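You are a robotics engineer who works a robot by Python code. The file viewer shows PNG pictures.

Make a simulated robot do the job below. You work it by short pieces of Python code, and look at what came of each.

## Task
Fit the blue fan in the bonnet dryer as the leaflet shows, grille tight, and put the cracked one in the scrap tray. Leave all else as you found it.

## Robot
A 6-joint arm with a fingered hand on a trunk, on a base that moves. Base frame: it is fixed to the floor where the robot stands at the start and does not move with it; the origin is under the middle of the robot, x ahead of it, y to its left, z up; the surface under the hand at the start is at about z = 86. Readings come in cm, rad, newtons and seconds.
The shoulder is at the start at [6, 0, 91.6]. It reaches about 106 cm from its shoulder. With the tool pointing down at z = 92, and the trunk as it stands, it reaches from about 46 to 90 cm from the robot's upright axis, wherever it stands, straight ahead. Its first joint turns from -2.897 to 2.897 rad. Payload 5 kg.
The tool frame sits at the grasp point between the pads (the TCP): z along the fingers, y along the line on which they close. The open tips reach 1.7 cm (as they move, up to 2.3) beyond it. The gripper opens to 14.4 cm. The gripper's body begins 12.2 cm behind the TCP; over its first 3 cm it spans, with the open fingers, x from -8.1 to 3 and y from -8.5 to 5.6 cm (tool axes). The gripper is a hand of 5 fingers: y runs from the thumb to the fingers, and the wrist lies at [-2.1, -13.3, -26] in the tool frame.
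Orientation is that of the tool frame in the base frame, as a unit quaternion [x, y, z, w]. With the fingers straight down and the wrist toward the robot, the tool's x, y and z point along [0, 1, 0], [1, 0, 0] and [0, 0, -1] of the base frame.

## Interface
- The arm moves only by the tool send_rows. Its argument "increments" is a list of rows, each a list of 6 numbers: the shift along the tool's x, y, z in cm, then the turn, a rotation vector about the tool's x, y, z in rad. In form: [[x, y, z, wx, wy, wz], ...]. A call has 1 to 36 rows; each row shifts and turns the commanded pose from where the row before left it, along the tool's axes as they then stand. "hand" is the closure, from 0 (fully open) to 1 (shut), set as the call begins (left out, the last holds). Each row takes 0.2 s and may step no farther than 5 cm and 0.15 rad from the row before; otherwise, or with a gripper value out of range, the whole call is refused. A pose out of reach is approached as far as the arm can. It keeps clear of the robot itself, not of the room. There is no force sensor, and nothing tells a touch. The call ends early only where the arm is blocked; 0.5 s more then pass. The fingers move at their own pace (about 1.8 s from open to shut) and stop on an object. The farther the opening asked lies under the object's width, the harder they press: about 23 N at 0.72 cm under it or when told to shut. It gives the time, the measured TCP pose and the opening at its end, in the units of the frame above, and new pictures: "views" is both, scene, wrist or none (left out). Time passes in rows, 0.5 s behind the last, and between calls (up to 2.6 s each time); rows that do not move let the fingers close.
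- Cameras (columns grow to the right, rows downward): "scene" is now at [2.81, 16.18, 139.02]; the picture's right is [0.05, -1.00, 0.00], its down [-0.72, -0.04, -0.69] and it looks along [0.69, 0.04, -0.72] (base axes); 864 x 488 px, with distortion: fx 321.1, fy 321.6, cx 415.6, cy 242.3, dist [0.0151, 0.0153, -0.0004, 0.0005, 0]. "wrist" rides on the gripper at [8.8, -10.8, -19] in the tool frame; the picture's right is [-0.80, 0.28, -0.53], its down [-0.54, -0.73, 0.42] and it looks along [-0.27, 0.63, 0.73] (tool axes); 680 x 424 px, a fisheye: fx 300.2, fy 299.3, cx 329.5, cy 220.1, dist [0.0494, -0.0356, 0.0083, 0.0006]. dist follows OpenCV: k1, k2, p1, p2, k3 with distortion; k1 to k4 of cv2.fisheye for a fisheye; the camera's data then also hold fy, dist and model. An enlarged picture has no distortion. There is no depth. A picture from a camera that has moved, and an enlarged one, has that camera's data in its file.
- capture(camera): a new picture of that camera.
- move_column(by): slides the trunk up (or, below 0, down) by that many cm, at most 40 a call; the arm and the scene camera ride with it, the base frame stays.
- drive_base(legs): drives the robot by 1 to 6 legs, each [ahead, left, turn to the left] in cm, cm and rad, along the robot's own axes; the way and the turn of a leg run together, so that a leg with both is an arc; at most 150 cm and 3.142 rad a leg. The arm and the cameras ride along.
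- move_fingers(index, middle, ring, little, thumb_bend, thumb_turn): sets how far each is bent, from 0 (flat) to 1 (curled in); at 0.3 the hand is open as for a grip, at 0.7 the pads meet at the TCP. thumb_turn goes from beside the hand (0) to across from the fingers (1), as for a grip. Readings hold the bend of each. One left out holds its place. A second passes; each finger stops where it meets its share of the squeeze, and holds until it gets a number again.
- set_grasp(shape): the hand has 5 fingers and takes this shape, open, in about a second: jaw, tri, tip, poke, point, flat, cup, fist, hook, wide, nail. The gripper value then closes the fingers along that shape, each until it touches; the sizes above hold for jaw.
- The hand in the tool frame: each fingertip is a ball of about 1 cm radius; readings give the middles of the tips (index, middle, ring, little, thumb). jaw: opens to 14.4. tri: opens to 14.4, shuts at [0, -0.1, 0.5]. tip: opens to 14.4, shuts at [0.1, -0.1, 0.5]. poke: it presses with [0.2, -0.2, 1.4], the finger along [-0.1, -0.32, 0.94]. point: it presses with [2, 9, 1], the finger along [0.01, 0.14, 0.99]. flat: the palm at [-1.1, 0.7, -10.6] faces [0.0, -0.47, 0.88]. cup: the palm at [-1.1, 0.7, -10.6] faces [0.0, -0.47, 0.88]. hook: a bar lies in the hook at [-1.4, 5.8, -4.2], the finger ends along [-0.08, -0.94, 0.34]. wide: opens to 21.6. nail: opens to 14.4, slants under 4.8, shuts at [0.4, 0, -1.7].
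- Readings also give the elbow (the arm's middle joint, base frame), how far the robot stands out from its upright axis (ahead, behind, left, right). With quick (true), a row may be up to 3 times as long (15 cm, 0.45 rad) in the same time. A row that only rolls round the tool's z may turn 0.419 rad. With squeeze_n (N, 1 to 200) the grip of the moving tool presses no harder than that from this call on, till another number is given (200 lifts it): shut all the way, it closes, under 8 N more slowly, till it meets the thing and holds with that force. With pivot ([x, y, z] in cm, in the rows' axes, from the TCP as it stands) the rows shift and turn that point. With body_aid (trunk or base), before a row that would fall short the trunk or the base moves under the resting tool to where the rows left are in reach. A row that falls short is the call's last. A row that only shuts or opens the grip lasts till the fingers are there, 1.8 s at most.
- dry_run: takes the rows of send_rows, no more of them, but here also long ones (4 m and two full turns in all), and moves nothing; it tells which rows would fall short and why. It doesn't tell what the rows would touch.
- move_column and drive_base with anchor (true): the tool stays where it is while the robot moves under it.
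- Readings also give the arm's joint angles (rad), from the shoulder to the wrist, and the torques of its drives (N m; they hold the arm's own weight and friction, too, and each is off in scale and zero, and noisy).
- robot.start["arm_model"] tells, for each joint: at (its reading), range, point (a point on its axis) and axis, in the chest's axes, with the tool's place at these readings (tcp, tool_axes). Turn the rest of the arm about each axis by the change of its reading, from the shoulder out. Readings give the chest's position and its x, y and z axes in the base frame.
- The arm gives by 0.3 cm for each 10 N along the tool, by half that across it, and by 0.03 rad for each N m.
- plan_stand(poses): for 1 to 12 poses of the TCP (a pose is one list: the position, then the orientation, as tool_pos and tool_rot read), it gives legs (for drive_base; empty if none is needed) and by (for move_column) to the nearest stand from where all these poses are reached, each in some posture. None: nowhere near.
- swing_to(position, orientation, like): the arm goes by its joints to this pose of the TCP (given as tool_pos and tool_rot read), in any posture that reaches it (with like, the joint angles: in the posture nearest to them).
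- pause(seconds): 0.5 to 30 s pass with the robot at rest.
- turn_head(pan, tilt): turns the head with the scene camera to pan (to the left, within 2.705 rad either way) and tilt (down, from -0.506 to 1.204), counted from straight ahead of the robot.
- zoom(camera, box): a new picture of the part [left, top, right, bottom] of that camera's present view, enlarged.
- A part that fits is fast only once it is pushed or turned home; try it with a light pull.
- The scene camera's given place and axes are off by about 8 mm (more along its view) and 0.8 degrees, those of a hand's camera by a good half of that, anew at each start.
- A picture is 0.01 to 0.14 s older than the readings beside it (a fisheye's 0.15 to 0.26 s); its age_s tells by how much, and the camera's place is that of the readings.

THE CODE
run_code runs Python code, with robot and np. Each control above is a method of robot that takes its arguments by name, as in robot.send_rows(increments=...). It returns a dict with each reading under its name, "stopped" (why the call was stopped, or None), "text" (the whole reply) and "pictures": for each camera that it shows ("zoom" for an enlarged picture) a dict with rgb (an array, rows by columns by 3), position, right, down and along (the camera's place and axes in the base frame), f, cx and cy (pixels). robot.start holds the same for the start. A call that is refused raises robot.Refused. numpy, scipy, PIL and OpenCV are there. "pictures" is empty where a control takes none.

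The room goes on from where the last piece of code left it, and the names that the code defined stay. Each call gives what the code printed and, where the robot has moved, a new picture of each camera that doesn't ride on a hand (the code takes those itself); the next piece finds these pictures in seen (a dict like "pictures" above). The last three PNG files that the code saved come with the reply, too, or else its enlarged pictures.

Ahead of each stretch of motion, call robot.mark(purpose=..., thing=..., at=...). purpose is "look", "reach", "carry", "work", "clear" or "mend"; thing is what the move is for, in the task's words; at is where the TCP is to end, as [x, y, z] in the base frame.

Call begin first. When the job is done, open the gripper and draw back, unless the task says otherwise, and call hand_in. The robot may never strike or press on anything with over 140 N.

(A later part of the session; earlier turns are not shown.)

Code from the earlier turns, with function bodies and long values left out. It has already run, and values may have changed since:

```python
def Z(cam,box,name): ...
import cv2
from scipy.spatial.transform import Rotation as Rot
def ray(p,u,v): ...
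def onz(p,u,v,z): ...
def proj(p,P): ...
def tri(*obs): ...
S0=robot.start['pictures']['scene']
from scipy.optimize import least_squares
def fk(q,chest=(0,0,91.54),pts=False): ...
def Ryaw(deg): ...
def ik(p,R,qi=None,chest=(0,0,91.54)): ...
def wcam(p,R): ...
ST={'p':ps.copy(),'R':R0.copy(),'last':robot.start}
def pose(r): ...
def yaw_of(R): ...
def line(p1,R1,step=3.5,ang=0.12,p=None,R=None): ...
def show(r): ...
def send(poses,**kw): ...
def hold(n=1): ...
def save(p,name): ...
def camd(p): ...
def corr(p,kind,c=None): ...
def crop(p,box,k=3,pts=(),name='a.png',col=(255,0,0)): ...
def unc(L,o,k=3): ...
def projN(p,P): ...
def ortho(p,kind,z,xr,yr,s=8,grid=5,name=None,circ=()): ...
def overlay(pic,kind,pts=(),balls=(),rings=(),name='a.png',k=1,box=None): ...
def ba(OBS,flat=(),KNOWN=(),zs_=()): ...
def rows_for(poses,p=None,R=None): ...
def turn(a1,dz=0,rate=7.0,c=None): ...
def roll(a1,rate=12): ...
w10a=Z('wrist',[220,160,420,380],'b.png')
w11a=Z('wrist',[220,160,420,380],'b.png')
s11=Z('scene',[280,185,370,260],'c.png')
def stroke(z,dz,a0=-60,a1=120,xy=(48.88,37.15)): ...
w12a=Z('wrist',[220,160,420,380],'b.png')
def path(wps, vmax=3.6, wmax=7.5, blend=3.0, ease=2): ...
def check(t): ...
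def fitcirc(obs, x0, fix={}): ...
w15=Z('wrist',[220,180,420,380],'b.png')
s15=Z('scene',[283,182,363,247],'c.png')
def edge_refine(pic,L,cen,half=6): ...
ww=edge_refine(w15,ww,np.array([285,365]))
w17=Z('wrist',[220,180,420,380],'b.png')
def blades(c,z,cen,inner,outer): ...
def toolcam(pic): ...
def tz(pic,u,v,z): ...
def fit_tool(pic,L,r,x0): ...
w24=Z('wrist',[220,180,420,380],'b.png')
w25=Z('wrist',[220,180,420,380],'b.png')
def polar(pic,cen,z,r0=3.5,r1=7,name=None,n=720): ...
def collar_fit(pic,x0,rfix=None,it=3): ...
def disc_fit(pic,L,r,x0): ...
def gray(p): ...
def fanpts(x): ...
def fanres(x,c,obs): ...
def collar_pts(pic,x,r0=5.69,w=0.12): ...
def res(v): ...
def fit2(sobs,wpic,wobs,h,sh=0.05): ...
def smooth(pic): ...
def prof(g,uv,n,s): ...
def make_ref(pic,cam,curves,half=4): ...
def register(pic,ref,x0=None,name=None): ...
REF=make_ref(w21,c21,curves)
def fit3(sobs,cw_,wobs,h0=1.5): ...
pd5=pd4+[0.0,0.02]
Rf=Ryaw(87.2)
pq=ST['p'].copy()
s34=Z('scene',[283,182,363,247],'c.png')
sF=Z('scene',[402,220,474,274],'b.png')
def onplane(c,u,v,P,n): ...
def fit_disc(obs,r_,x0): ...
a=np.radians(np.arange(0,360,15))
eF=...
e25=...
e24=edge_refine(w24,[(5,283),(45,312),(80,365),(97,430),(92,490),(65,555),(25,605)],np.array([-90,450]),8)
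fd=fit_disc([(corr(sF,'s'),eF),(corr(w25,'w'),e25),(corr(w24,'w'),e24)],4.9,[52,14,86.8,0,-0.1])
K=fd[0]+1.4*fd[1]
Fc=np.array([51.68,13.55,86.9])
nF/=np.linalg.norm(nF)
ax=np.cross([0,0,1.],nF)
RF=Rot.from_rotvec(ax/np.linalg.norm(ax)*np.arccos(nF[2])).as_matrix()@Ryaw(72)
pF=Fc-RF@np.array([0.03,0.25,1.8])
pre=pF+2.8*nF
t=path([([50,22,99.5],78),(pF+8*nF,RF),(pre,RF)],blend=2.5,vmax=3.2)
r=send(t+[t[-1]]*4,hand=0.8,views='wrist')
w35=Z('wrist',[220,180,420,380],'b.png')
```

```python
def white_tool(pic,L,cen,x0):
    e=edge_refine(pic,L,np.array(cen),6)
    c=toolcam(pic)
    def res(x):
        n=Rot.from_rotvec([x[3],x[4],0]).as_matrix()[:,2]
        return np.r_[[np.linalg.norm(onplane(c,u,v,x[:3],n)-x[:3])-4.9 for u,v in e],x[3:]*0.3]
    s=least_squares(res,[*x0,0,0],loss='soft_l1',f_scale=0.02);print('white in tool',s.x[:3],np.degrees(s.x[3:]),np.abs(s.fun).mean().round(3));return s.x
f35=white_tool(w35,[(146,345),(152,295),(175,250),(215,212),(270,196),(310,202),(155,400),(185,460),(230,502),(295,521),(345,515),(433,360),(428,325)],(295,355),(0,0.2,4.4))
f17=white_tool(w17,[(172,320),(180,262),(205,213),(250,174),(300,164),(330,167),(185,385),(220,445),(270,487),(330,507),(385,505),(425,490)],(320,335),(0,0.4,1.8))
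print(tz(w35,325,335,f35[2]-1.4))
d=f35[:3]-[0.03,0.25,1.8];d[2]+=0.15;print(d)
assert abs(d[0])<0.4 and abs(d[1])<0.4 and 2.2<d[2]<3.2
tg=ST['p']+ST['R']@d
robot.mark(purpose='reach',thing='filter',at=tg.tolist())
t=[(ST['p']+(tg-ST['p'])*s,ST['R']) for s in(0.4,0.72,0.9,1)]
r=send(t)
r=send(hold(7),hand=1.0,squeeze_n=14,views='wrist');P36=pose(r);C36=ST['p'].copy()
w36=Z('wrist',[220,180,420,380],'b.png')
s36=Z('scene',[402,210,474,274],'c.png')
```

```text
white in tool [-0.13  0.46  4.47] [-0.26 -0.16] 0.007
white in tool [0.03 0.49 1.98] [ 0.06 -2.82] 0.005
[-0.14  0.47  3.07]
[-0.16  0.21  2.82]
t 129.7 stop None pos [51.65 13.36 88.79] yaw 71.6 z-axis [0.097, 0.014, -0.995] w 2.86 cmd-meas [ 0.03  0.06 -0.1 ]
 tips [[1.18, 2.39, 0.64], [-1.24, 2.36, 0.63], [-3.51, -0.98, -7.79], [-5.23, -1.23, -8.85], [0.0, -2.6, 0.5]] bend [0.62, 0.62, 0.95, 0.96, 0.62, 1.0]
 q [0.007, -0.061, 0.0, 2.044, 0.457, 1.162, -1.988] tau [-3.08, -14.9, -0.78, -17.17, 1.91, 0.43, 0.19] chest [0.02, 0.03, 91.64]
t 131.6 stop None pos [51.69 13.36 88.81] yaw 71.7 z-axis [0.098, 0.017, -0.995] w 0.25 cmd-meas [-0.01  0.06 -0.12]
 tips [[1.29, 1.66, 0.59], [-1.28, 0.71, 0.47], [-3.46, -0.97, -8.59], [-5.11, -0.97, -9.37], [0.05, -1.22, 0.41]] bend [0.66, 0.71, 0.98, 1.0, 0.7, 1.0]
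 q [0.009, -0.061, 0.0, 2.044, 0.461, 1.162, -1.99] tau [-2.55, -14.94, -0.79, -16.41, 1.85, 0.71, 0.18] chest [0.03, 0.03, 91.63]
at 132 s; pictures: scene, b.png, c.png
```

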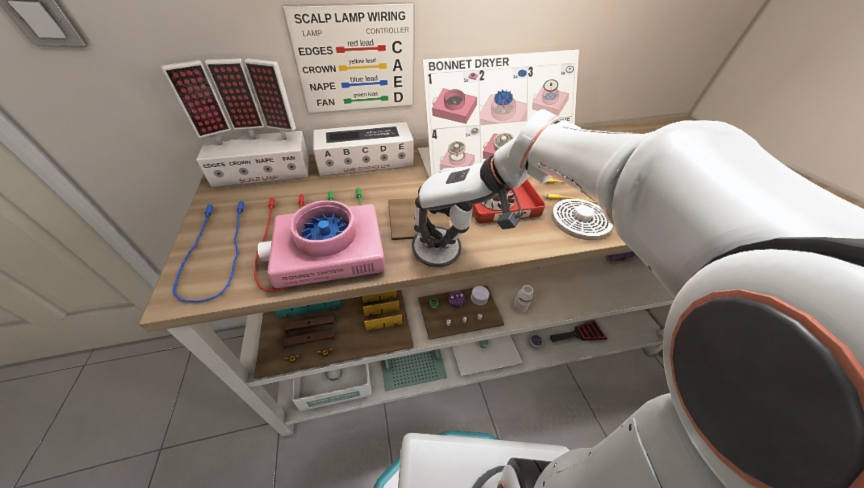

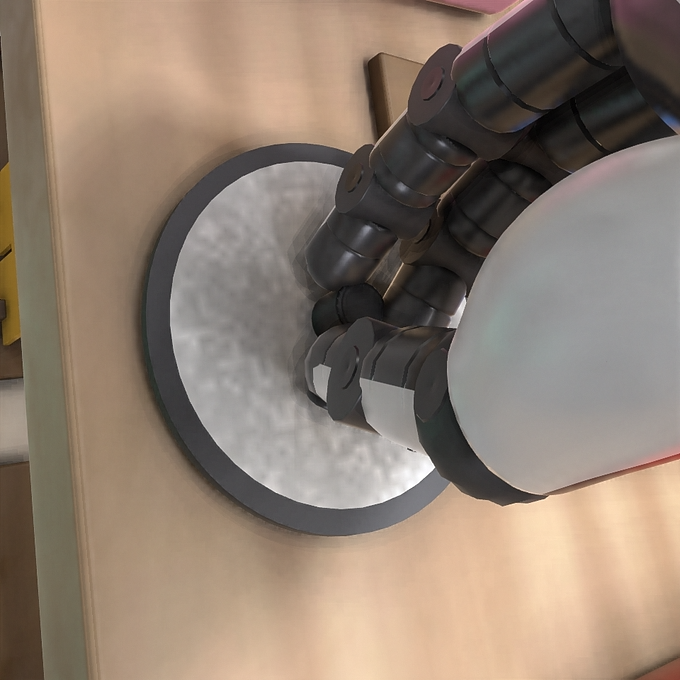

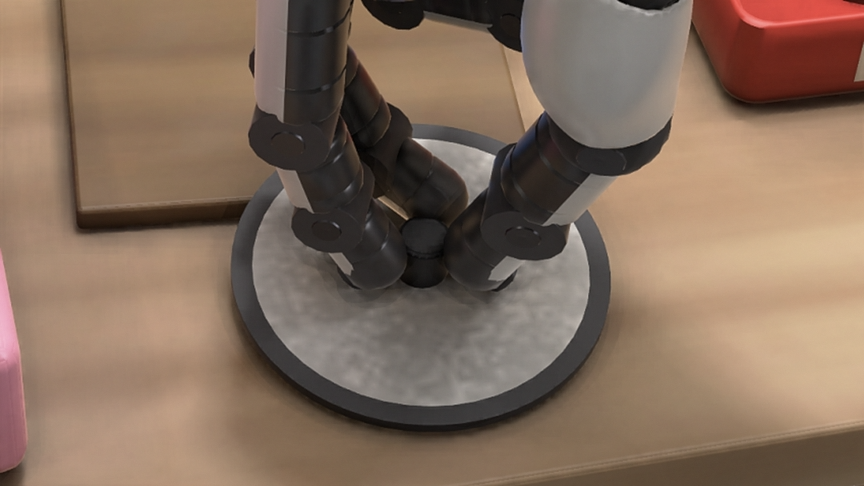

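```python
pe=np.array([48.97,36.75])
robot.mark(purpose='carry',thing='filter',at=[*pe,96.8])
t=[(C36+nF*z,RF) for z in(0.4,1.0,1.8,2.5)]
r=send(t+[t[-1]]*2,views='wrist')
w37=Z('wrist',[220,180,420,380],'a.png')
Lw=[(172,320),(180,262),(205,213),(250,174),(300,164),(330,167),(185,385),(220,445),(270,487),(330,507),(385,505),(425,490)]
f37=white_tool(w37,Lw,(320,335),(0,0.4,1.8))
assert r['width']>0.1 and abs(f37[2]-1.9)<0.3
t=path([([51.2,14.5,98.5],74),([*pe,100.6],75),([*pe,98.4],75)],blend=2.2,vmax=2.8)
check(t)
r=send(t+[t[-1]]*4,views='wrist');P38=pose(r)
w38=Z('wrist',[220,180,420,380],'b.png')
s38=Z('scene',[283,182,363,247],'c.png')
f38=white_tool(w38,Lw,(320,335),(0,0.4,1.8))
```

```text
t 133.8 stop None pos [51.28 13.46 90.88] yaw 71.6 z-axis [0.097, 0.014, -0.995] w 0.21 cmd-meas [ 0.16 -0.07  0.3 ]
 tips [[1.39, 1.74, 0.63], [-1.28, 0.71, 0.47], [-3.56, -0.57, -9.24], [-5.3, -0.62, -10.05], [-0.02, -1.03, 0.41]] bend [0.66, 0.71, 1.0, 1.0, 0.7, 1.0]
 q [0.007, -0.087, 0.0, 2.016, 0.419, 1.21, -1.96] tau [-2.32, -17.63, -0.8, -19.75, 2.46, 0.8, 0.24] chest [0.04, 0.04, 91.63]
white in tool [0.13 0.5  1.82] [ 0.88 -3.71] 0.014
14 rows; every row is in reach
fingertips at the last pose, as now bent (base frame): [[48.2, 38.8, 97.6], [50.5, 37.2, 97.7], [52.4, 35.3, 107.5], [54.0, 34.8, 108.2], [48.7, 35.8, 97.8]]
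t 137.5 stop None pos [49.12 36.99 98.13] yaw 74.7 z-axis [-0.003, -0.004, -1.0] w 0.14 cmd-meas [-0.15 -0.24  0.27]
 tips [[1.17, 1.74, 0.57], [-1.28, 0.71, 0.47], [-3.56, -0.57, -9.24], [-5.3, -0.62, -10.05], [-0.02, -1.03, 0.41]] bend [0.66, 0.71, 1.0, 1.0, 0.7, 1.0]
 q [-0.513, 0.075, 0.0, 1.648, 0.209, 1.175, -1.304] tau [-2.07, -23.52, -0.75, -20.85, 1.9, -0.56, 0.21] chest [0.05, 0.07, 91.56]
white in tool [0.2  0.44 1.68] [ 0.79 -3.47] 0.02
at 138 s; pictures: scene, a.png, b.png, c.png
```

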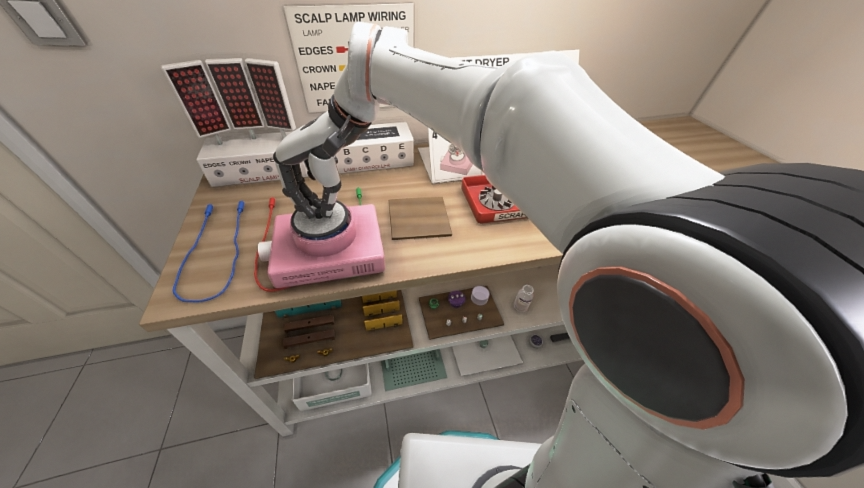

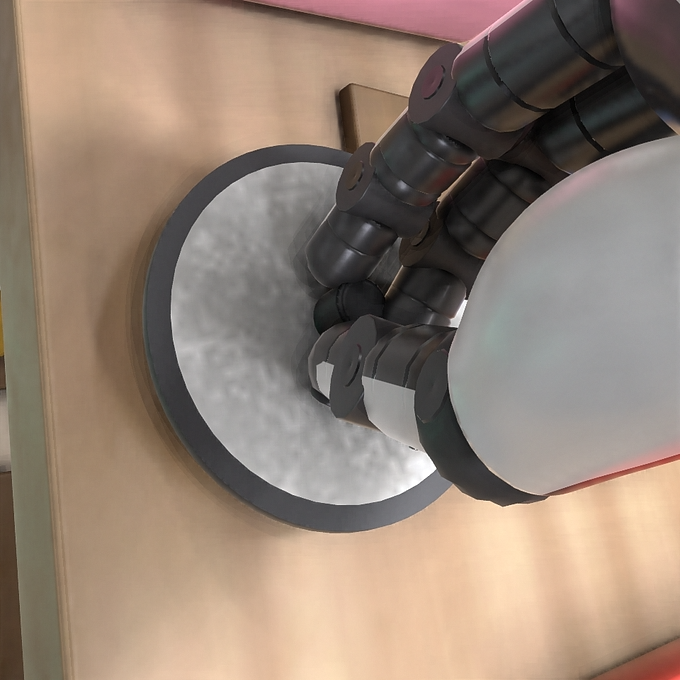

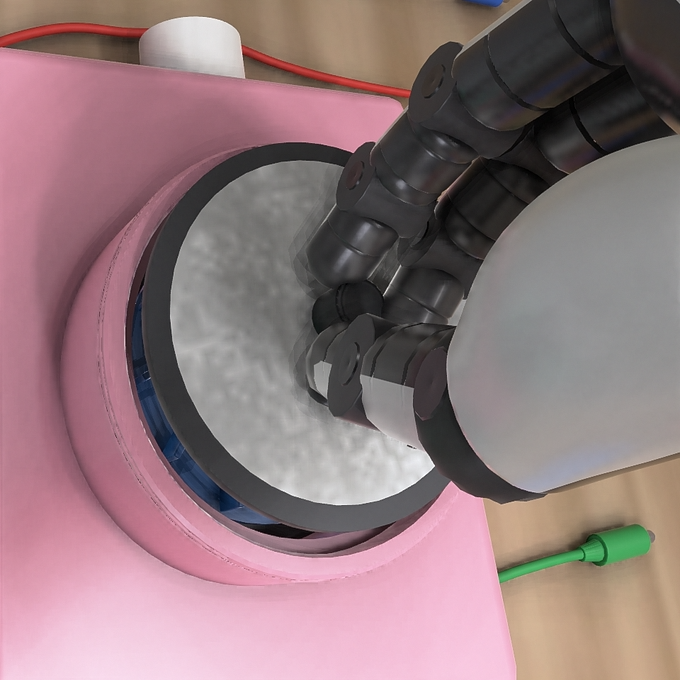

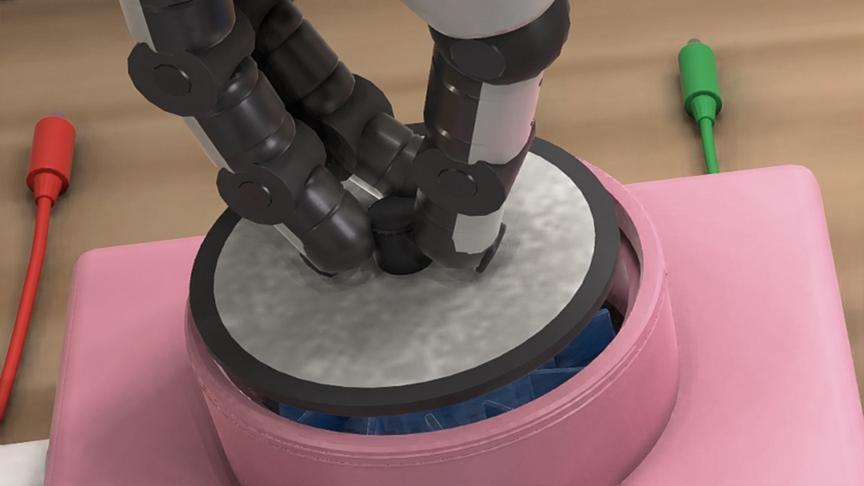

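```python
e38s=edge_refine(s38,[(214,285),(222,250),(235,330),(275,365),(330,384),(390,386),(460,370),(530,330),(575,285),(594,235),(585,195),(560,168),(540,156)],np.array([404,262]),6)
e38w=edge_refine(w38,Lw,np.array([320,335]),8)
e15s=edge_refine(s15,[(239,325),(248,285),(275,245),(340,198),(400,180),(450,175),(580,200),(608,235),(615,270),(595,325),(540,380),(470,413),(390,423),(310,408),(258,372)],np.array([427,298]),6)
c38=register(w38,REF);c15=register(w15,REF)
A=fit_disc([(corr(s15,'s'),e15s),(c15,ww)],4.9,[49.1,37,94.9,0,0]);print('seat',A)
B=fit_disc([(corr(s38,'s'),e38s),(c38,e38w)],4.9,[49.1,37,96.4,0,0]);print('now',B)
print('scene only',fit_disc([(corr(s15,'s'),e15s)],4.9,[49.1,37,94.9,0,0]),fit_disc([(corr(s38,'s'),e38s)],4.9,[49.1,37,96.4,0,0]))
print('wrist only',fit_disc([(c15,ww)],4.9,[49.1,37,94.9,0,0]),fit_disc([(c38,e38w)],4.9,[49.1,37,96.4,0,0]))
print(np.round(A[1],3).tolist(),np.round(B[1],3).tolist())
```

```text
reg 63 85 0.79 [0.16 0.03 0.  ] [ 0.13 -0.33  0.16] sd [0.04 0.02 0.01]
reg 53 85 0.8 [-0.   -0.08  0.22] [0.02 0.02 0.02] sd [0.04 0.03 0.02]
seat (array([49.17, 37.11, 94.74]), array([-0., -0.,  1.]), np.float64(0.15722569682443394), np.float64(0.01979750652666665))
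now (array([49.23, 37.48, 96.02]), array([-0.02,  0.  ,  1.  ]), np.float64(1.2786870507684365), np.float64(0.026739761624738064))
scene only (array([48.88, 36.95, 95.02]), array([0., 0., 1.]), np.float64(0.28784352525336154), np.float64(0.012877465914595494)) (array([49.04, 37.4 , 96.17]), array([-0.01,  0.01,  1.  ]), np.float64(1.0782780101795777), np.float64(0.009332099683958676))
wrist only (array([49.15, 37.1 , 94.82]), array([ 0., -0.,  1.]), np.float64(0.35851506303427105), np.float64(0.0035837784873511414)) (array([49.12, 37.32, 96.52]), array([-0.06,  0.03,  1.  ]), np.float64(3.8250975516901455), np.float64(0.024242967773760855))
[-0.0, -0.003, 1.0] [-0.022, 0.004, 1.0]
at 138 s; pictures: none, as the robot has not moved
```

```python
p0=ST['p'].copy();pe2=p0[:2]+[-0.08,-0.34]
robot.mark(purpose='carry',thing='filter',at=[*pe2,96.8])
t=[(np.r_[p0[:2]+[-0.06,-0.25],p0[2]-0.03],ST['R'])]+[(np.r_[pe2,p0[2]-z],ST['R']) for z in(0.12,0.4,0.8,1.15,1.45)]
r=send(t+[t[-1]]*3,views='wrist');P39=pose(r)
w39=Z('wrist',[220,180,420,380],'b.png')
s39=Z('scene',[283,182,363,247],'c.png')
```

```text
t 139.6 stop None pos [48.91 36.59 96.85] yaw 74.7 z-axis [-0.004, -0.001, -1.0] w 0.18 cmd-meas [-0.02 -0.18  0.1 ]
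 tips [[1.31, 1.56, 0.54], [-1.39, 0.56, 0.58], [-3.56, -0.57, -9.24], [-5.3, -0.62, -10.05], [-0.02, -1.03, 0.41]] bend [0.66, 0.71, 1.0, 1.0, 0.7, 1.0]
 q [-0.508, 0.072, 0.0, 1.684, 0.234, 1.145, -1.321] tau [-2.2, -21.05, -0.9, -19.5, 1.56, -0.47, 0.14] chest [0.04, 0.05, 91.56]
at 140 s; pictures: scene, b.png, c.png
```

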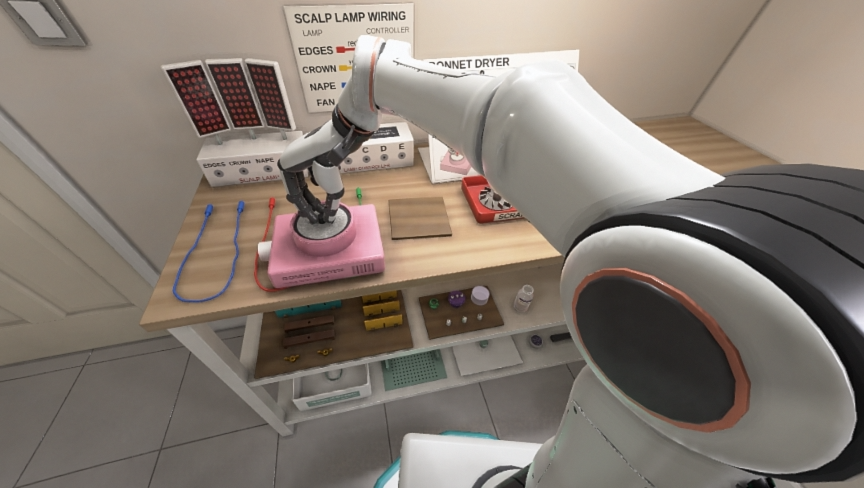

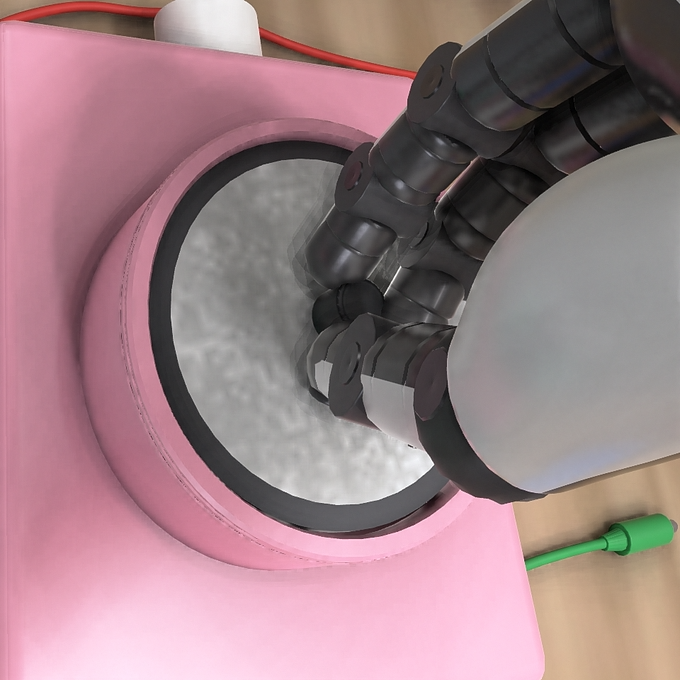

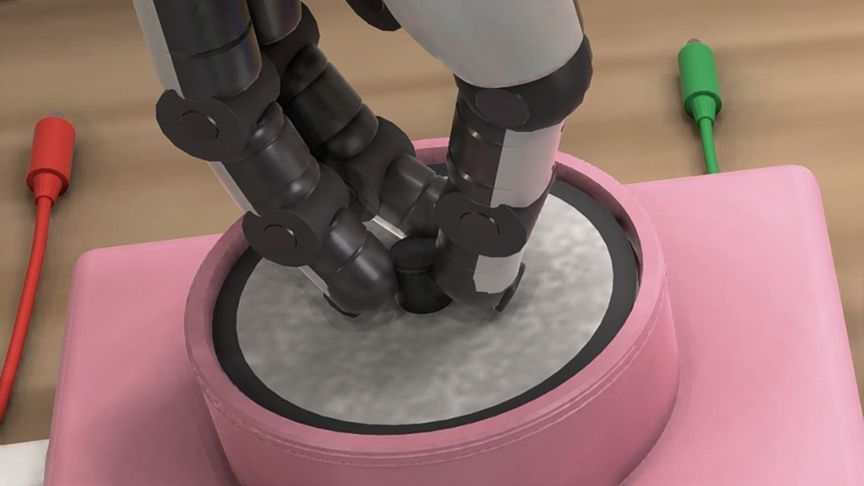

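```python
pq=ST['p'].copy()
robot.mark(purpose='clear',thing='filter',at=[*pq[:2],100.5])
r=send([(pq+[0,0,z],ST['R']) for z in(0,0,0.05,0.15,0.25,0.3,0.3)],hand=0.56)
assert min(abs(r['fingertips'][i][1]) for i in(0,1,4))>2.6
gk=onz(corr(S0,'s'),583,212,89.1);print('grille knob guess',gk)
Gg=np.array([63.3,-20.8])
t=path([([*pq[:2],101],75),([61,-13,99],35),([*Gg,96],25),([*Gg,92.6],25)],blend=2.5)
check(t)
robot.mark(purpose='reach',thing='grille',at=[*Gg,89.1])
r=send(t+[t[-1]]*4,views='wrist');P40=pose(r)
w40=Z('wrist',[220,180,420,380],'b.png')
s40=Z('scene',[283,182,363,247],'c.png')
s40g=Z('scene',[545,180,625,245],'a.png')
```

```text
t 142.9 stop None pos [49.15 36.38 96.88] yaw 74.7 z-axis [-0.002, -0.002, -1.0] w 6.23 cmd-meas [-0.26  0.03  0.37]
 tips [[1.19, 4.15, 0.59], [-1.2, 4.2, 0.48], [-3.47, -1.01, -7.88], [-5.18, -1.15, -8.76], [0.03, -4.32, 0.38]] bend [0.52, 0.52, 0.95, 0.96, 0.53, 1.0]
 q [-0.506, 0.07, 0.0, 1.681, 0.23, 1.148, -1.323] tau [-2.72, -22.69, -0.88, -20.95, 1.79, -0.47, 0.26] chest [0.05, 0.06, 91.55]
grille knob guess [ 63.17 -20.31  89.1 ]
21 rows; every row is in reach
fingertips at the last pose, as now bent (base frame): [[66.4, -17.9, 91.7], [67.4, -20.1, 91.7], [63.7, -24.4, 100.2], [64.3, -26.0, 101.1], [59.2, -22.6, 92.0]]
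t 148.1 stop None pos [ 63.1  -20.85  92.38] yaw 24.7 z-axis [-0.001, 0.003, -1.0] w 6.27 cmd-meas [0.2  0.05 0.22]
 tips [[1.19, 4.15, 0.59], [-1.2, 4.2, 0.48], [-3.47, -1.01, -7.88], [-5.13, -1.1, -8.79], [0.03, -4.32, 0.38]] bend [0.52, 0.52, 0.95, 0.96, 0.53, 1.0]
 q [0.555, 0.269, 0.0, 1.548, 0.295, 1.208, -1.569] tau [-2.37, -27.55, -0.82, -20.36, 2.15, 0.14, 0.22] chest [0.12, -0.12, 91.56]
at 148 s; pictures: scene, b.png, c.png, a.png
```

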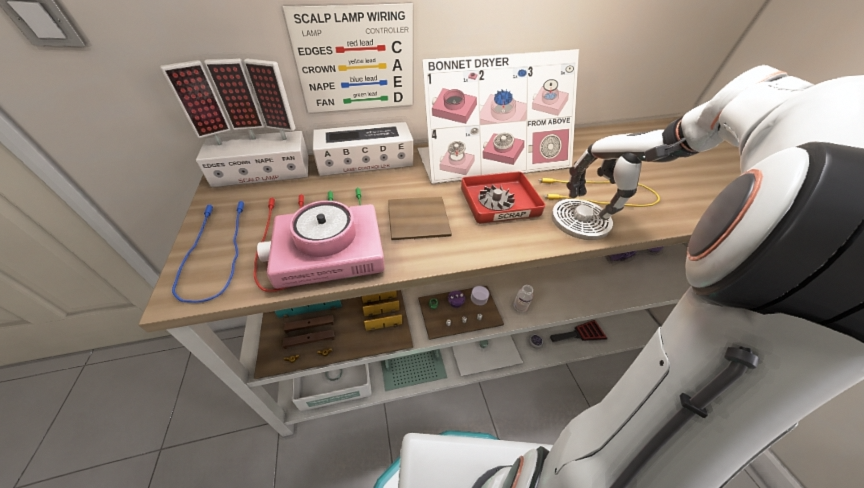

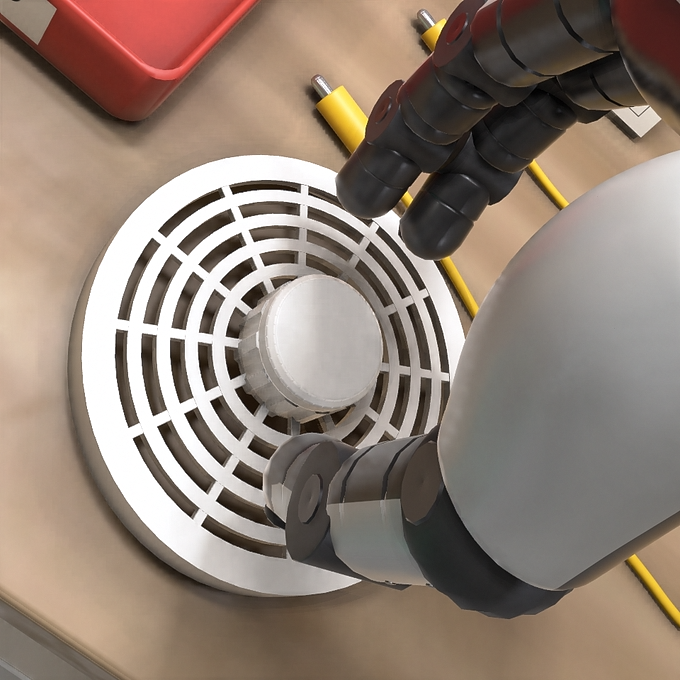

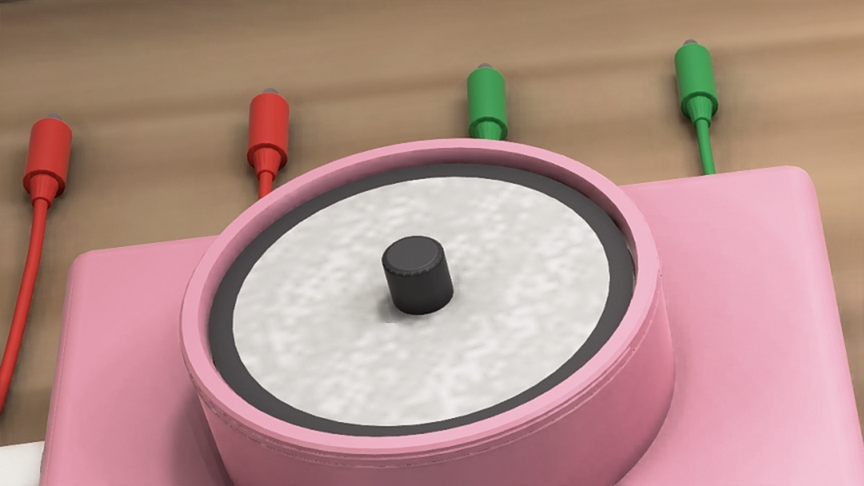

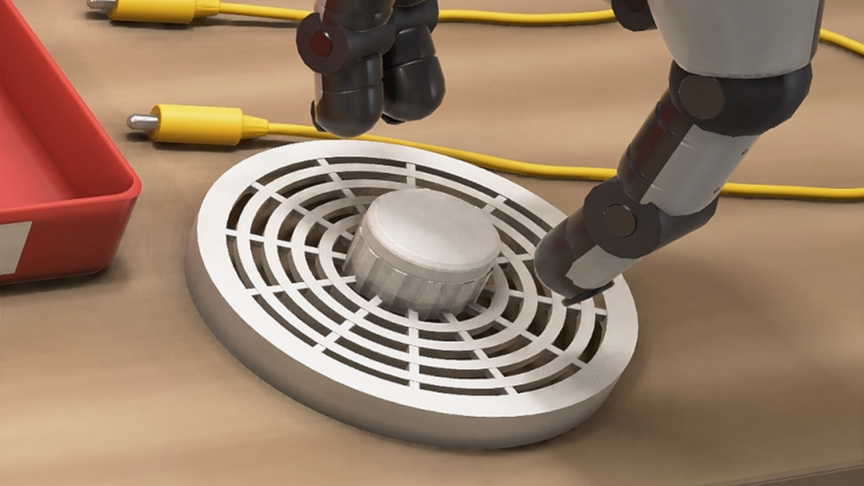

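```python
g40=fit_tool(w40,[(225,186),(304,185),(376,222),(428,291),(449,377),(197,523),(128,433),(116,324),(155,233)],5.77,[0,0,5.2]);print(g40)
g12=fit_tool(w12a,[(268,198),(198,243),(158,332),(170,443),(234,536),(330,579),(416,556)],5.77,[0,0,2]);print(g12)
g10=fit_tool(w10a,[(261,198),(192,246),(156,339),(174,450),(244,541),(339,577)],5.77,[0,0,2]);print(g10)
d=g40[0]-[0,0.1,2.05];print(d)
assert np.abs(d[:2]).max()<0.8 and 2.7<d[2]<3.7
tg=ST['p']+ST['R']@d
robot.mark(purpose='reach',thing='grille',at=tg.tolist())
t=[(ST['p']+(tg-ST['p'])*s,ST['R']) for s in(0.4,0.75,0.93,1)]
r=send(t,hand=0.63)
r=send(hold(7),hand=1.0,squeeze_n=200,views='wrist');P41=pose(r);C41=ST['p'].copy()
w41=Z('wrist',[220,160,420,380],'b.png')
```

```text
(array([-0.33,  0.48,  4.97]), np.float64(0.038), array([ 9.8,  9.5,  9.5,  9.8,  9.9, 10.1, 10.4,  9.8, 10.1]))
(array([-0.16,  0.05,  1.97]), np.float64(0.024), array([11.7, 11.4, 11.2, 11.6, 12.5, 12.2, 12.7]))
(array([-0.1 ,  0.07,  1.87]), np.float64(0.013), array([8.8, 8.6, 8.4, 9. , 9.2, 9.6]))
[-0.33  0.38  2.92]
t 149.9 stop None pos [ 63.61 -20.98  89.45] yaw 24.7 z-axis [-0.001, 0.003, -1.0] w 5.23 cmd-meas [0.17 0.04 0.23]
 tips [[1.19, 3.48, 0.68], [-1.23, 3.69, 0.65], [-3.45, -1.02, -7.78], [-5.18, -1.24, -8.74], [0.03, -3.78, 0.3]] bend [0.55, 0.55, 0.95, 0.96, 0.56, 1.0]
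 q [0.552, 0.298, 0.0, 1.581, 0.339, 1.145, -1.588] tau [-2.95, -28.53, -0.75, -19.87, 2.19, 0.11, 0.26] chest [0.12, -0.12, 91.56]
t 152.1 stop None pos [ 63.61 -20.98  89.45] yaw 24.6 z-axis [-0.002, 0.001, -1.0] w 3.08 cmd-meas [0.17 0.04 0.23]
 tips [[1.23, 2.48, 0.51], [-1.21, 2.56, 0.51], [-3.44, -0.8, -8.98], [-5.18, -0.9, -9.75], [-0.02, -2.73, 0.34]] bend [0.62, 0.62, 1.0, 1.0, 0.61, 1.0]
 q [0.552, 0.297, 0.0, 1.583, 0.34, 1.143, -1.588] tau [-2.55, -28.28, -0.9, -20.24, 2.1, 0.31, 0.27] chest [0.12, -0.12, 91.56]
at 152 s; pictures: scene, b.png
```

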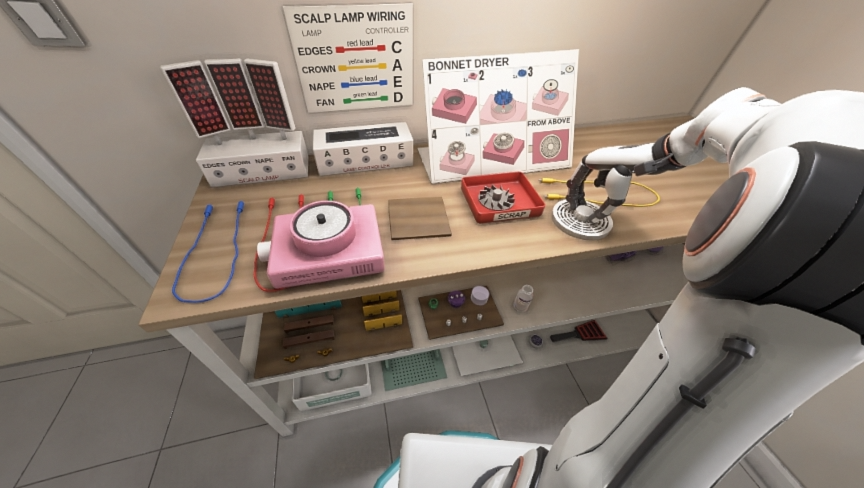

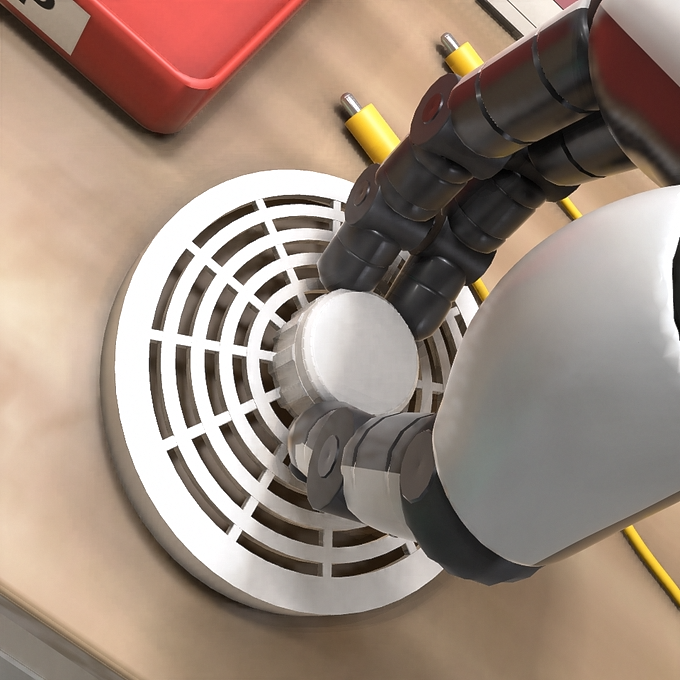

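```python
pg=np.array([48.92,37.05])
t=path([([*C41[:2],96],25),([61,-12,101.5],38),([*pg,103],120),([*pg,99.9],120)],blend=2.2,vmax=3.4)
check(t)
robot.mark(purpose='carry',thing='grille',at=[*pg,98.15])
r=send(t+[t[-1]]*4,views='wrist');P42=pose(r)
w42=Z('wrist',[220,160,420,380],'b.png')
s42=Z('scene',[280,185,370,260],'c.png')
```

```text
23 rows; every row is in reach
fingertips at the last pose, as now bent (base frame): [[46.7, 38.7, 99.2], [48.9, 39.9, 99.1], [52.5, 38.1, 108.7], [54.0, 38.9, 109.5], [50.3, 34.7, 99.3]]
t 158.2 stop None pos [48.85 37.2  99.55] yaw 119.7 z-axis [-0.001, -0.002, -1.0] w 2.99 cmd-meas [ 0.07 -0.15  0.35]
 tips [[1.18, 2.43, 0.57], [-1.14, 2.37, 0.48], [-3.61, -0.58, -9.34], [-5.15, -0.8, -10.0], [-0.04, -2.74, 0.44]] bend [0.62, 0.62, 1.0, 1.0, 0.61, 1.0]
 q [-0.476, 0.377, 0.0, 1.223, 0.03, 1.913, -2.239] tau [-1.93, -29.44, -0.76, -18.67, 2.79, 1.66, 0.19] chest [0.07, 0.08, 91.51]
at 158 s; pictures: scene, b.png, c.png
```

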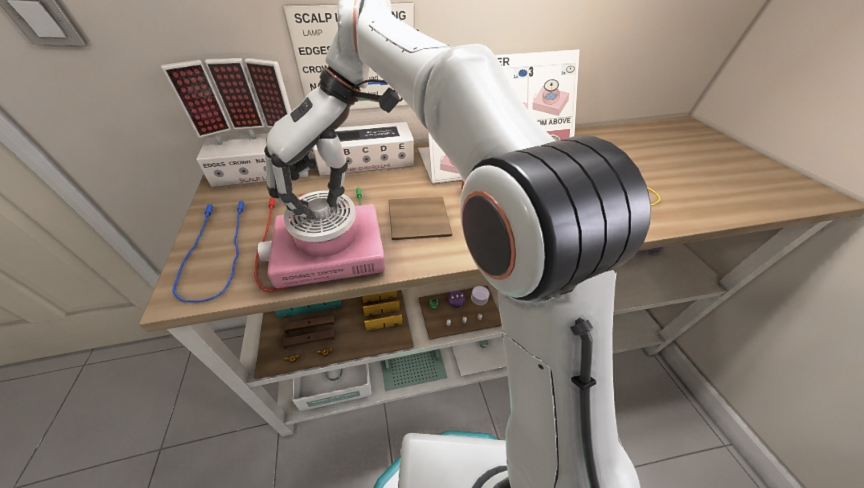

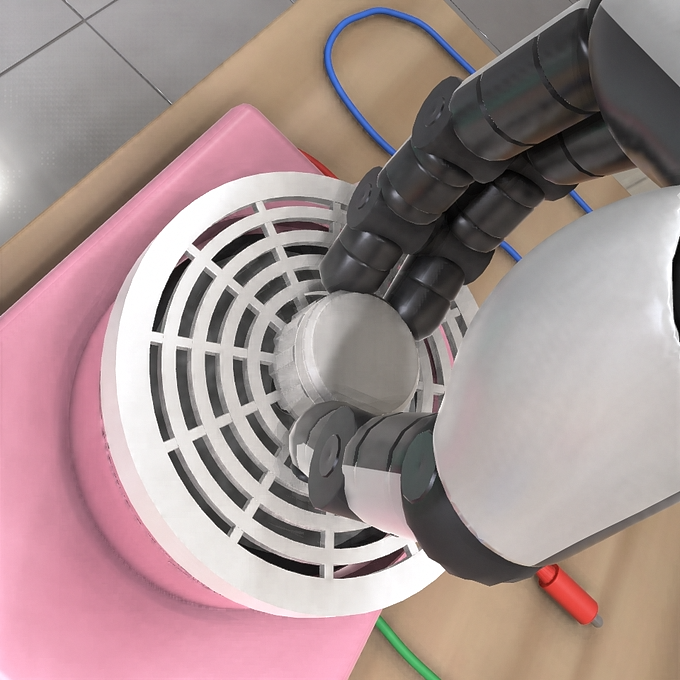

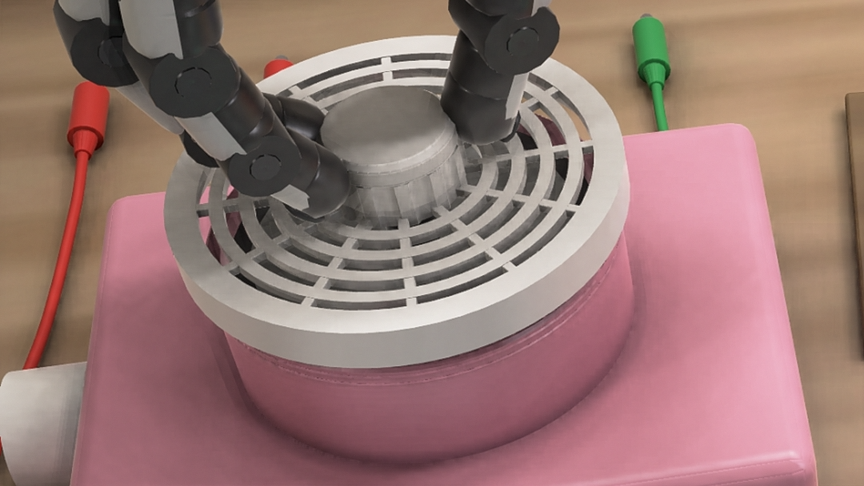

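```python
c11=corr(w11a,'w')
curves2=[(91.2,[(20,285),(120,200),(235,98)]),(91.2,[(275,92),(310,128),(345,163)]),(91.2,[(400,612),(385,645),(372,672)]),
(86.0,[(400,130),(375,105),(350,75),(339,50),(343,22),(362,5),(390,0)]),(86.0,[(400,617),(425,645),(450,672)]),
(85.7,[(60,200),(160,105),(250,25)]),(86.4,[(580,567),(612,597)]),(86.4,[(562,585),(595,617)])]
REF2=make_ref(w11a,c11,curves2,6)
c42=register(w42,REF2,name='a.png')
def grille_fit(obs,x0,tilt=True):
    def pts(x):
        a=np.radians(x[5]+30*np.arange(12));return np.stack([5.77*np.cos(a),5.77*np.sin(a),0*a],-1)@Rot.from_rotvec([x[3],x[4],0]).as_matrix().T+x[:3]
    def res(x):
        o=[]
        for c,L in obs:
            uv=projN(c,pts(x))
            for q in L: d=uv-q;o+=list(d[np.argmin(np.linalg.norm(d,axis=1))])
        return np.r_[o,x[3:5]/(0.05 if tilt else 1e-4)]
    s=min((least_squares(res,[*x0,0,0,ph],loss='soft_l1') for ph in(0,10,20)),key=lambda s:s.cost);x=s.x
    print('grille',x[:3],'tilt',np.degrees(x[3:5]),'phase',(x[5]%30).round(1),'rms',np.sqrt(np.mean(s.fun**2)).round(2));return x
A11=[(265,200),(195,243),(152,331),(162,440),(227,538),(322,580),(410,559)]
B11=[(402,89),(208,241),(243,299),(314,334),(417,338),(519,301),(586,246),(601,180),(569,126),(308,119)]
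A42=[(259,202),(190,248),(151,338),(166,446),(234,540),(329,578),(415,555)]
B42=[(386,59),(551,89),(593,143),(581,210),(513,270),(412,305),(304,305),(226,268),(198,213),(291,87)]
g11=grille_fit([(c11,A11),(corr(s11,'s'),B11)],[48.9,37.1,96.1]);g42=grille_fit([(c42,A42),(corr(s42,'s'),B42)],[48.9,37.1,97.5])
grille_fit([(c11,A11)],[48.9,37.1,96.1],False);grille_fit([(c42,A42)],[48.9,37.1,97.5],False)
print(cv2.phaseCorrelate(gray(s11)[20:480,680:860],gray(s42)[20:480,680:860]))
crop(s42,(150,20,650,380),2,B42,'b.png')
```

```text
reg 65 66 0.5 [-0.11 -0.12  0.05] [ 0.02 -0.03 -0.02] sd [0.05 0.04 0.03]
grille [49.02 36.99 95.97] tilt [0.1  0.41] phase 17.6 rms 1.86
grille [49.   37.14 97.27] tilt [-0.14 -0.19] phase 19.3 rms 1.55
grille [49.03 36.95 96.02] tilt [ 0. -0.] phase 17.2 rms 0.68
grille [49.   37.16 97.28] tilt [-0. -0.] phase 19.3 rms 0.92
((-0.06800024754838319, -0.24688759054356524), 0.7685119726039745)
at 158 s; pictures: a.png, b.png
```

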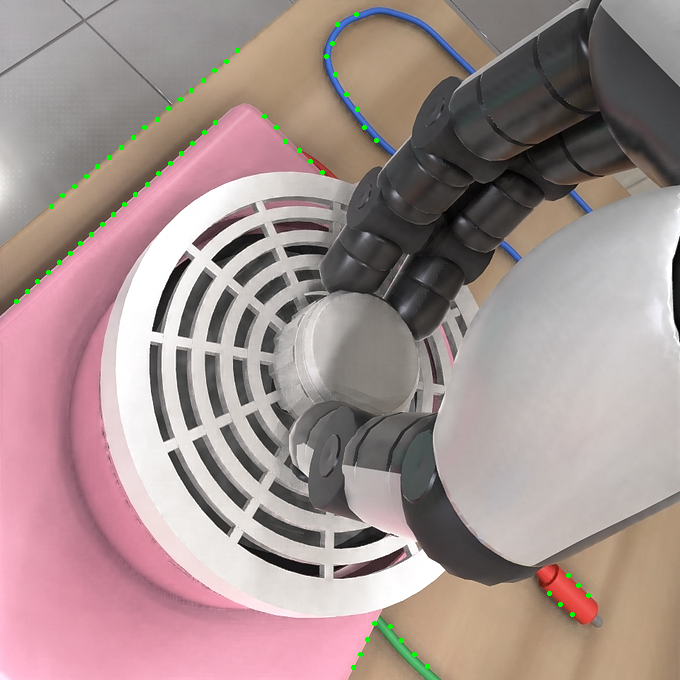

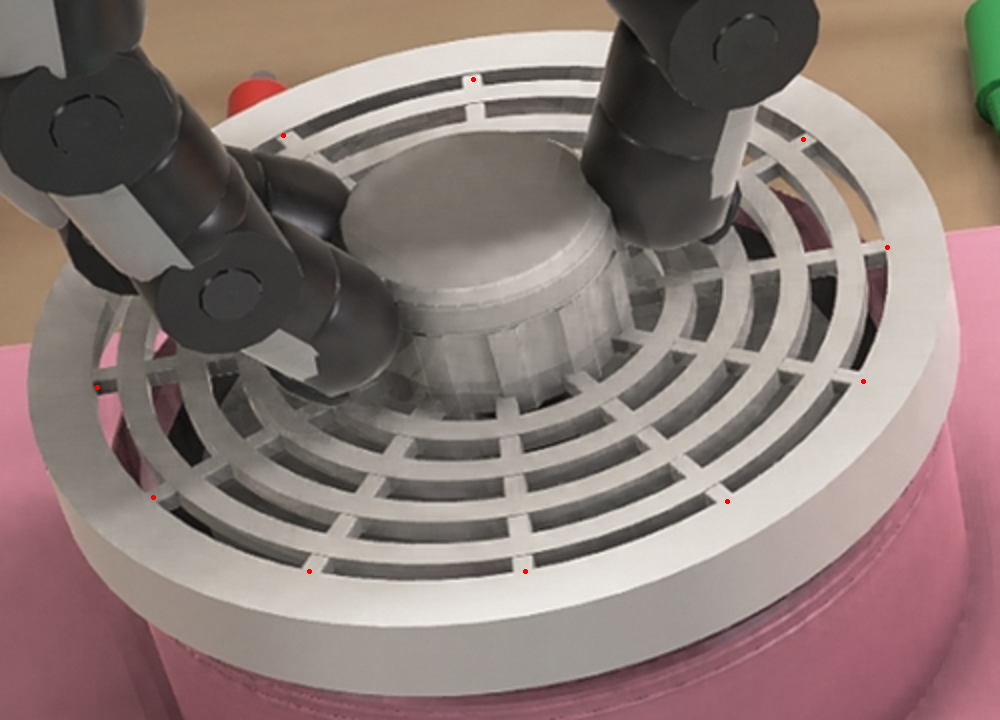

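```python
pg2=np.array([48.93,36.89])
robot.mark(purpose='carry',thing='grille',at=[*pg2,98.15])
t=[(np.r_[pg2,z],ST['R']) for z in(99.7,99.35,99.0,98.7,98.45)]
r=send(t+[t[-1]]*3,views='wrist');P43=pose(r)
w43=Z('wrist',[220,160,420,380],'b.png')
s43=Z('scene',[280,185,370,260],'c.png')
overlay(s43,'s',[],[],[(g11[:3],6.75)],'c.png');overlay(s11,'s',[],[],[(g11[:3],6.75)],'a.png')
```

```text
t 159.9 stop None pos [49.   37.06 98.35] yaw 119.7 z-axis [-0.002, 0.001, -1.0] w 2.99 cmd-meas [-0.07 -0.17  0.1 ]
 tips [[1.19, 2.46, 0.51], [-1.16, 2.53, 0.53], [-3.61, -0.58, -9.34], [-5.15, -0.8, -10.0], [-0.04, -2.74, 0.44]] bend [0.62, 0.62, 1.0, 1.0, 0.61, 1.0]
 q [-0.471, 0.375, 0.0, 1.257, 0.049, 1.883, -2.246] tau [0.58, -28.96, -0.68, -18.58, 1.44, 0.77, 0.15] chest [0.05, 0.1, 91.52]
at 160 s; pictures: scene, b.png, c.png, a.png
```

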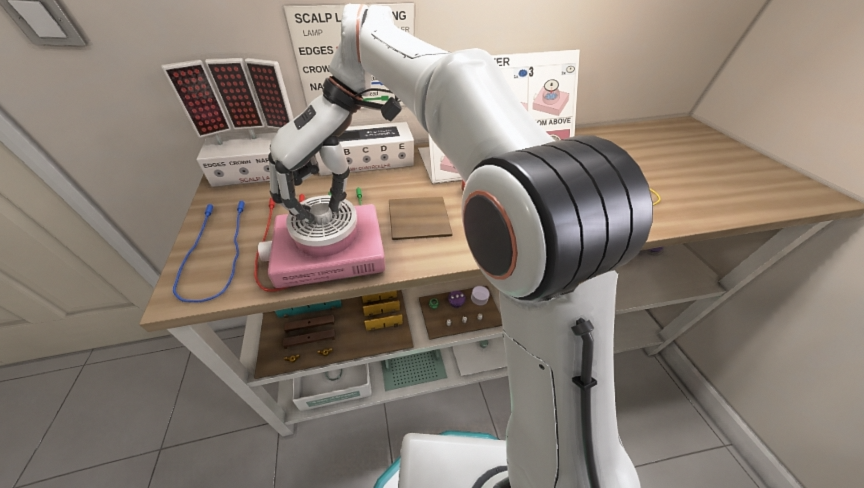

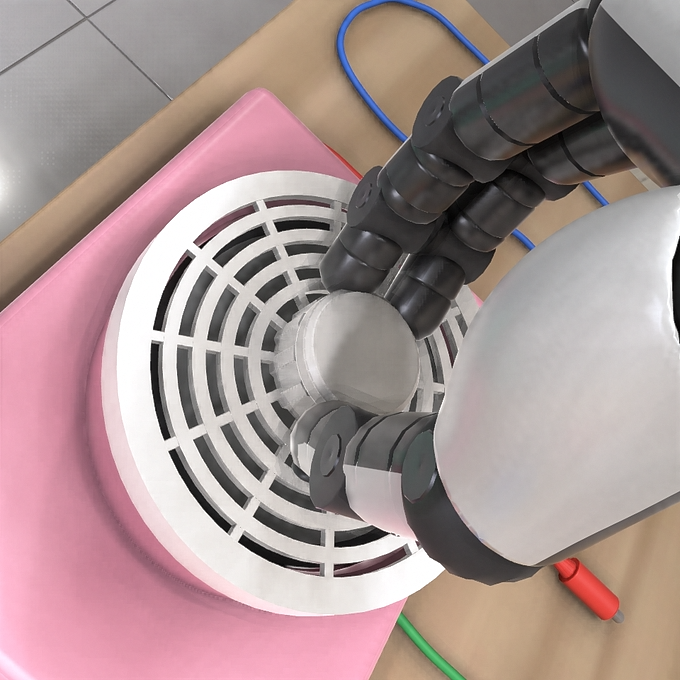

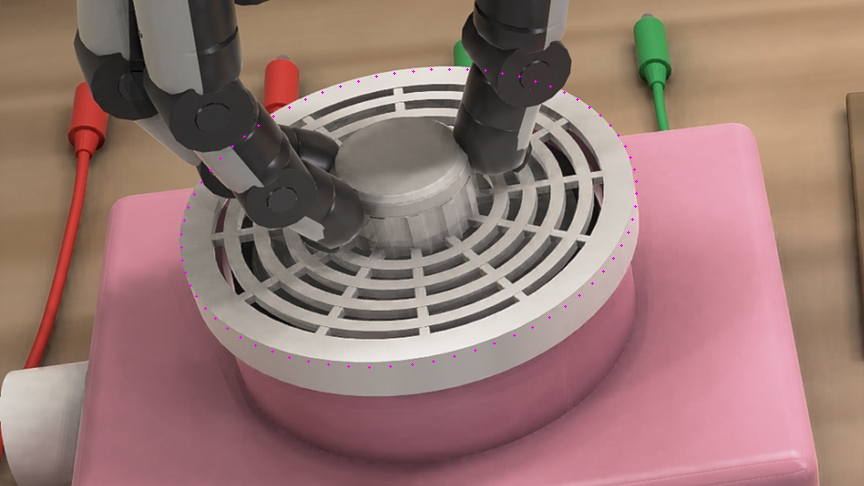

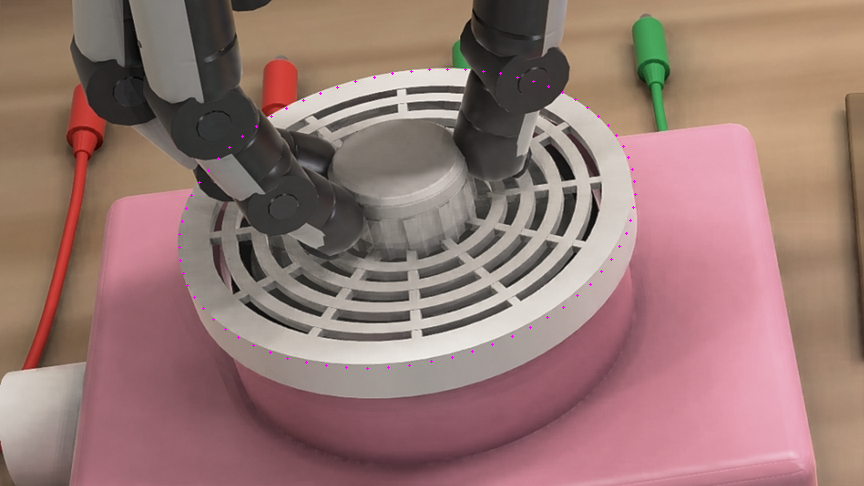

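```python
pg3=np.array([48.9,36.97])
robot.mark(purpose='work',thing='grille',at=[*pg3,98.0])
p1=np.r_[pg3,98.25]
n=26
t=[(p1,ST['R'])]+[(p1-[0,0,0.2*k/n],Ryaw(120-180*k/n)) for k in range(1,n+1)]
r=send(t+[t[-1]]*3,views='wrist');P44=pose(r)
w44=Z('wrist',[220,160,420,380],'b.png')
s44=Z('scene',[280,185,370,260],'c.png')
overlay(s44,'s',[],[],[(g11[:3],6.75)],'c.png')
```

```text
t 166.0 stop None pos [48.9  37.1  98.11] yaw -60.3 z-axis [0.003, 0.005, -1.0] w 2.98 cmd-meas [ 0.   -0.13 -0.06]
 tips [[1.27, 2.39, 0.47], [-1.21, 2.26, 0.56], [-3.61, -0.58, -9.34], [-5.15, -0.8, -10.0], [0.02, -2.81, 0.43]] bend [0.63, 0.63, 1.0, 1.0, 0.61, 1.0]
 q [-0.942, 0.396, 0.0, 1.232, -1.375, 2.208, 1.171] tau [-1.37, -24.9, -0.87, -16.53, -2.48, -1.12, 0.25] chest [0.02, 0.28, 91.63]
at 166 s; pictures: scene, b.png, c.png
```

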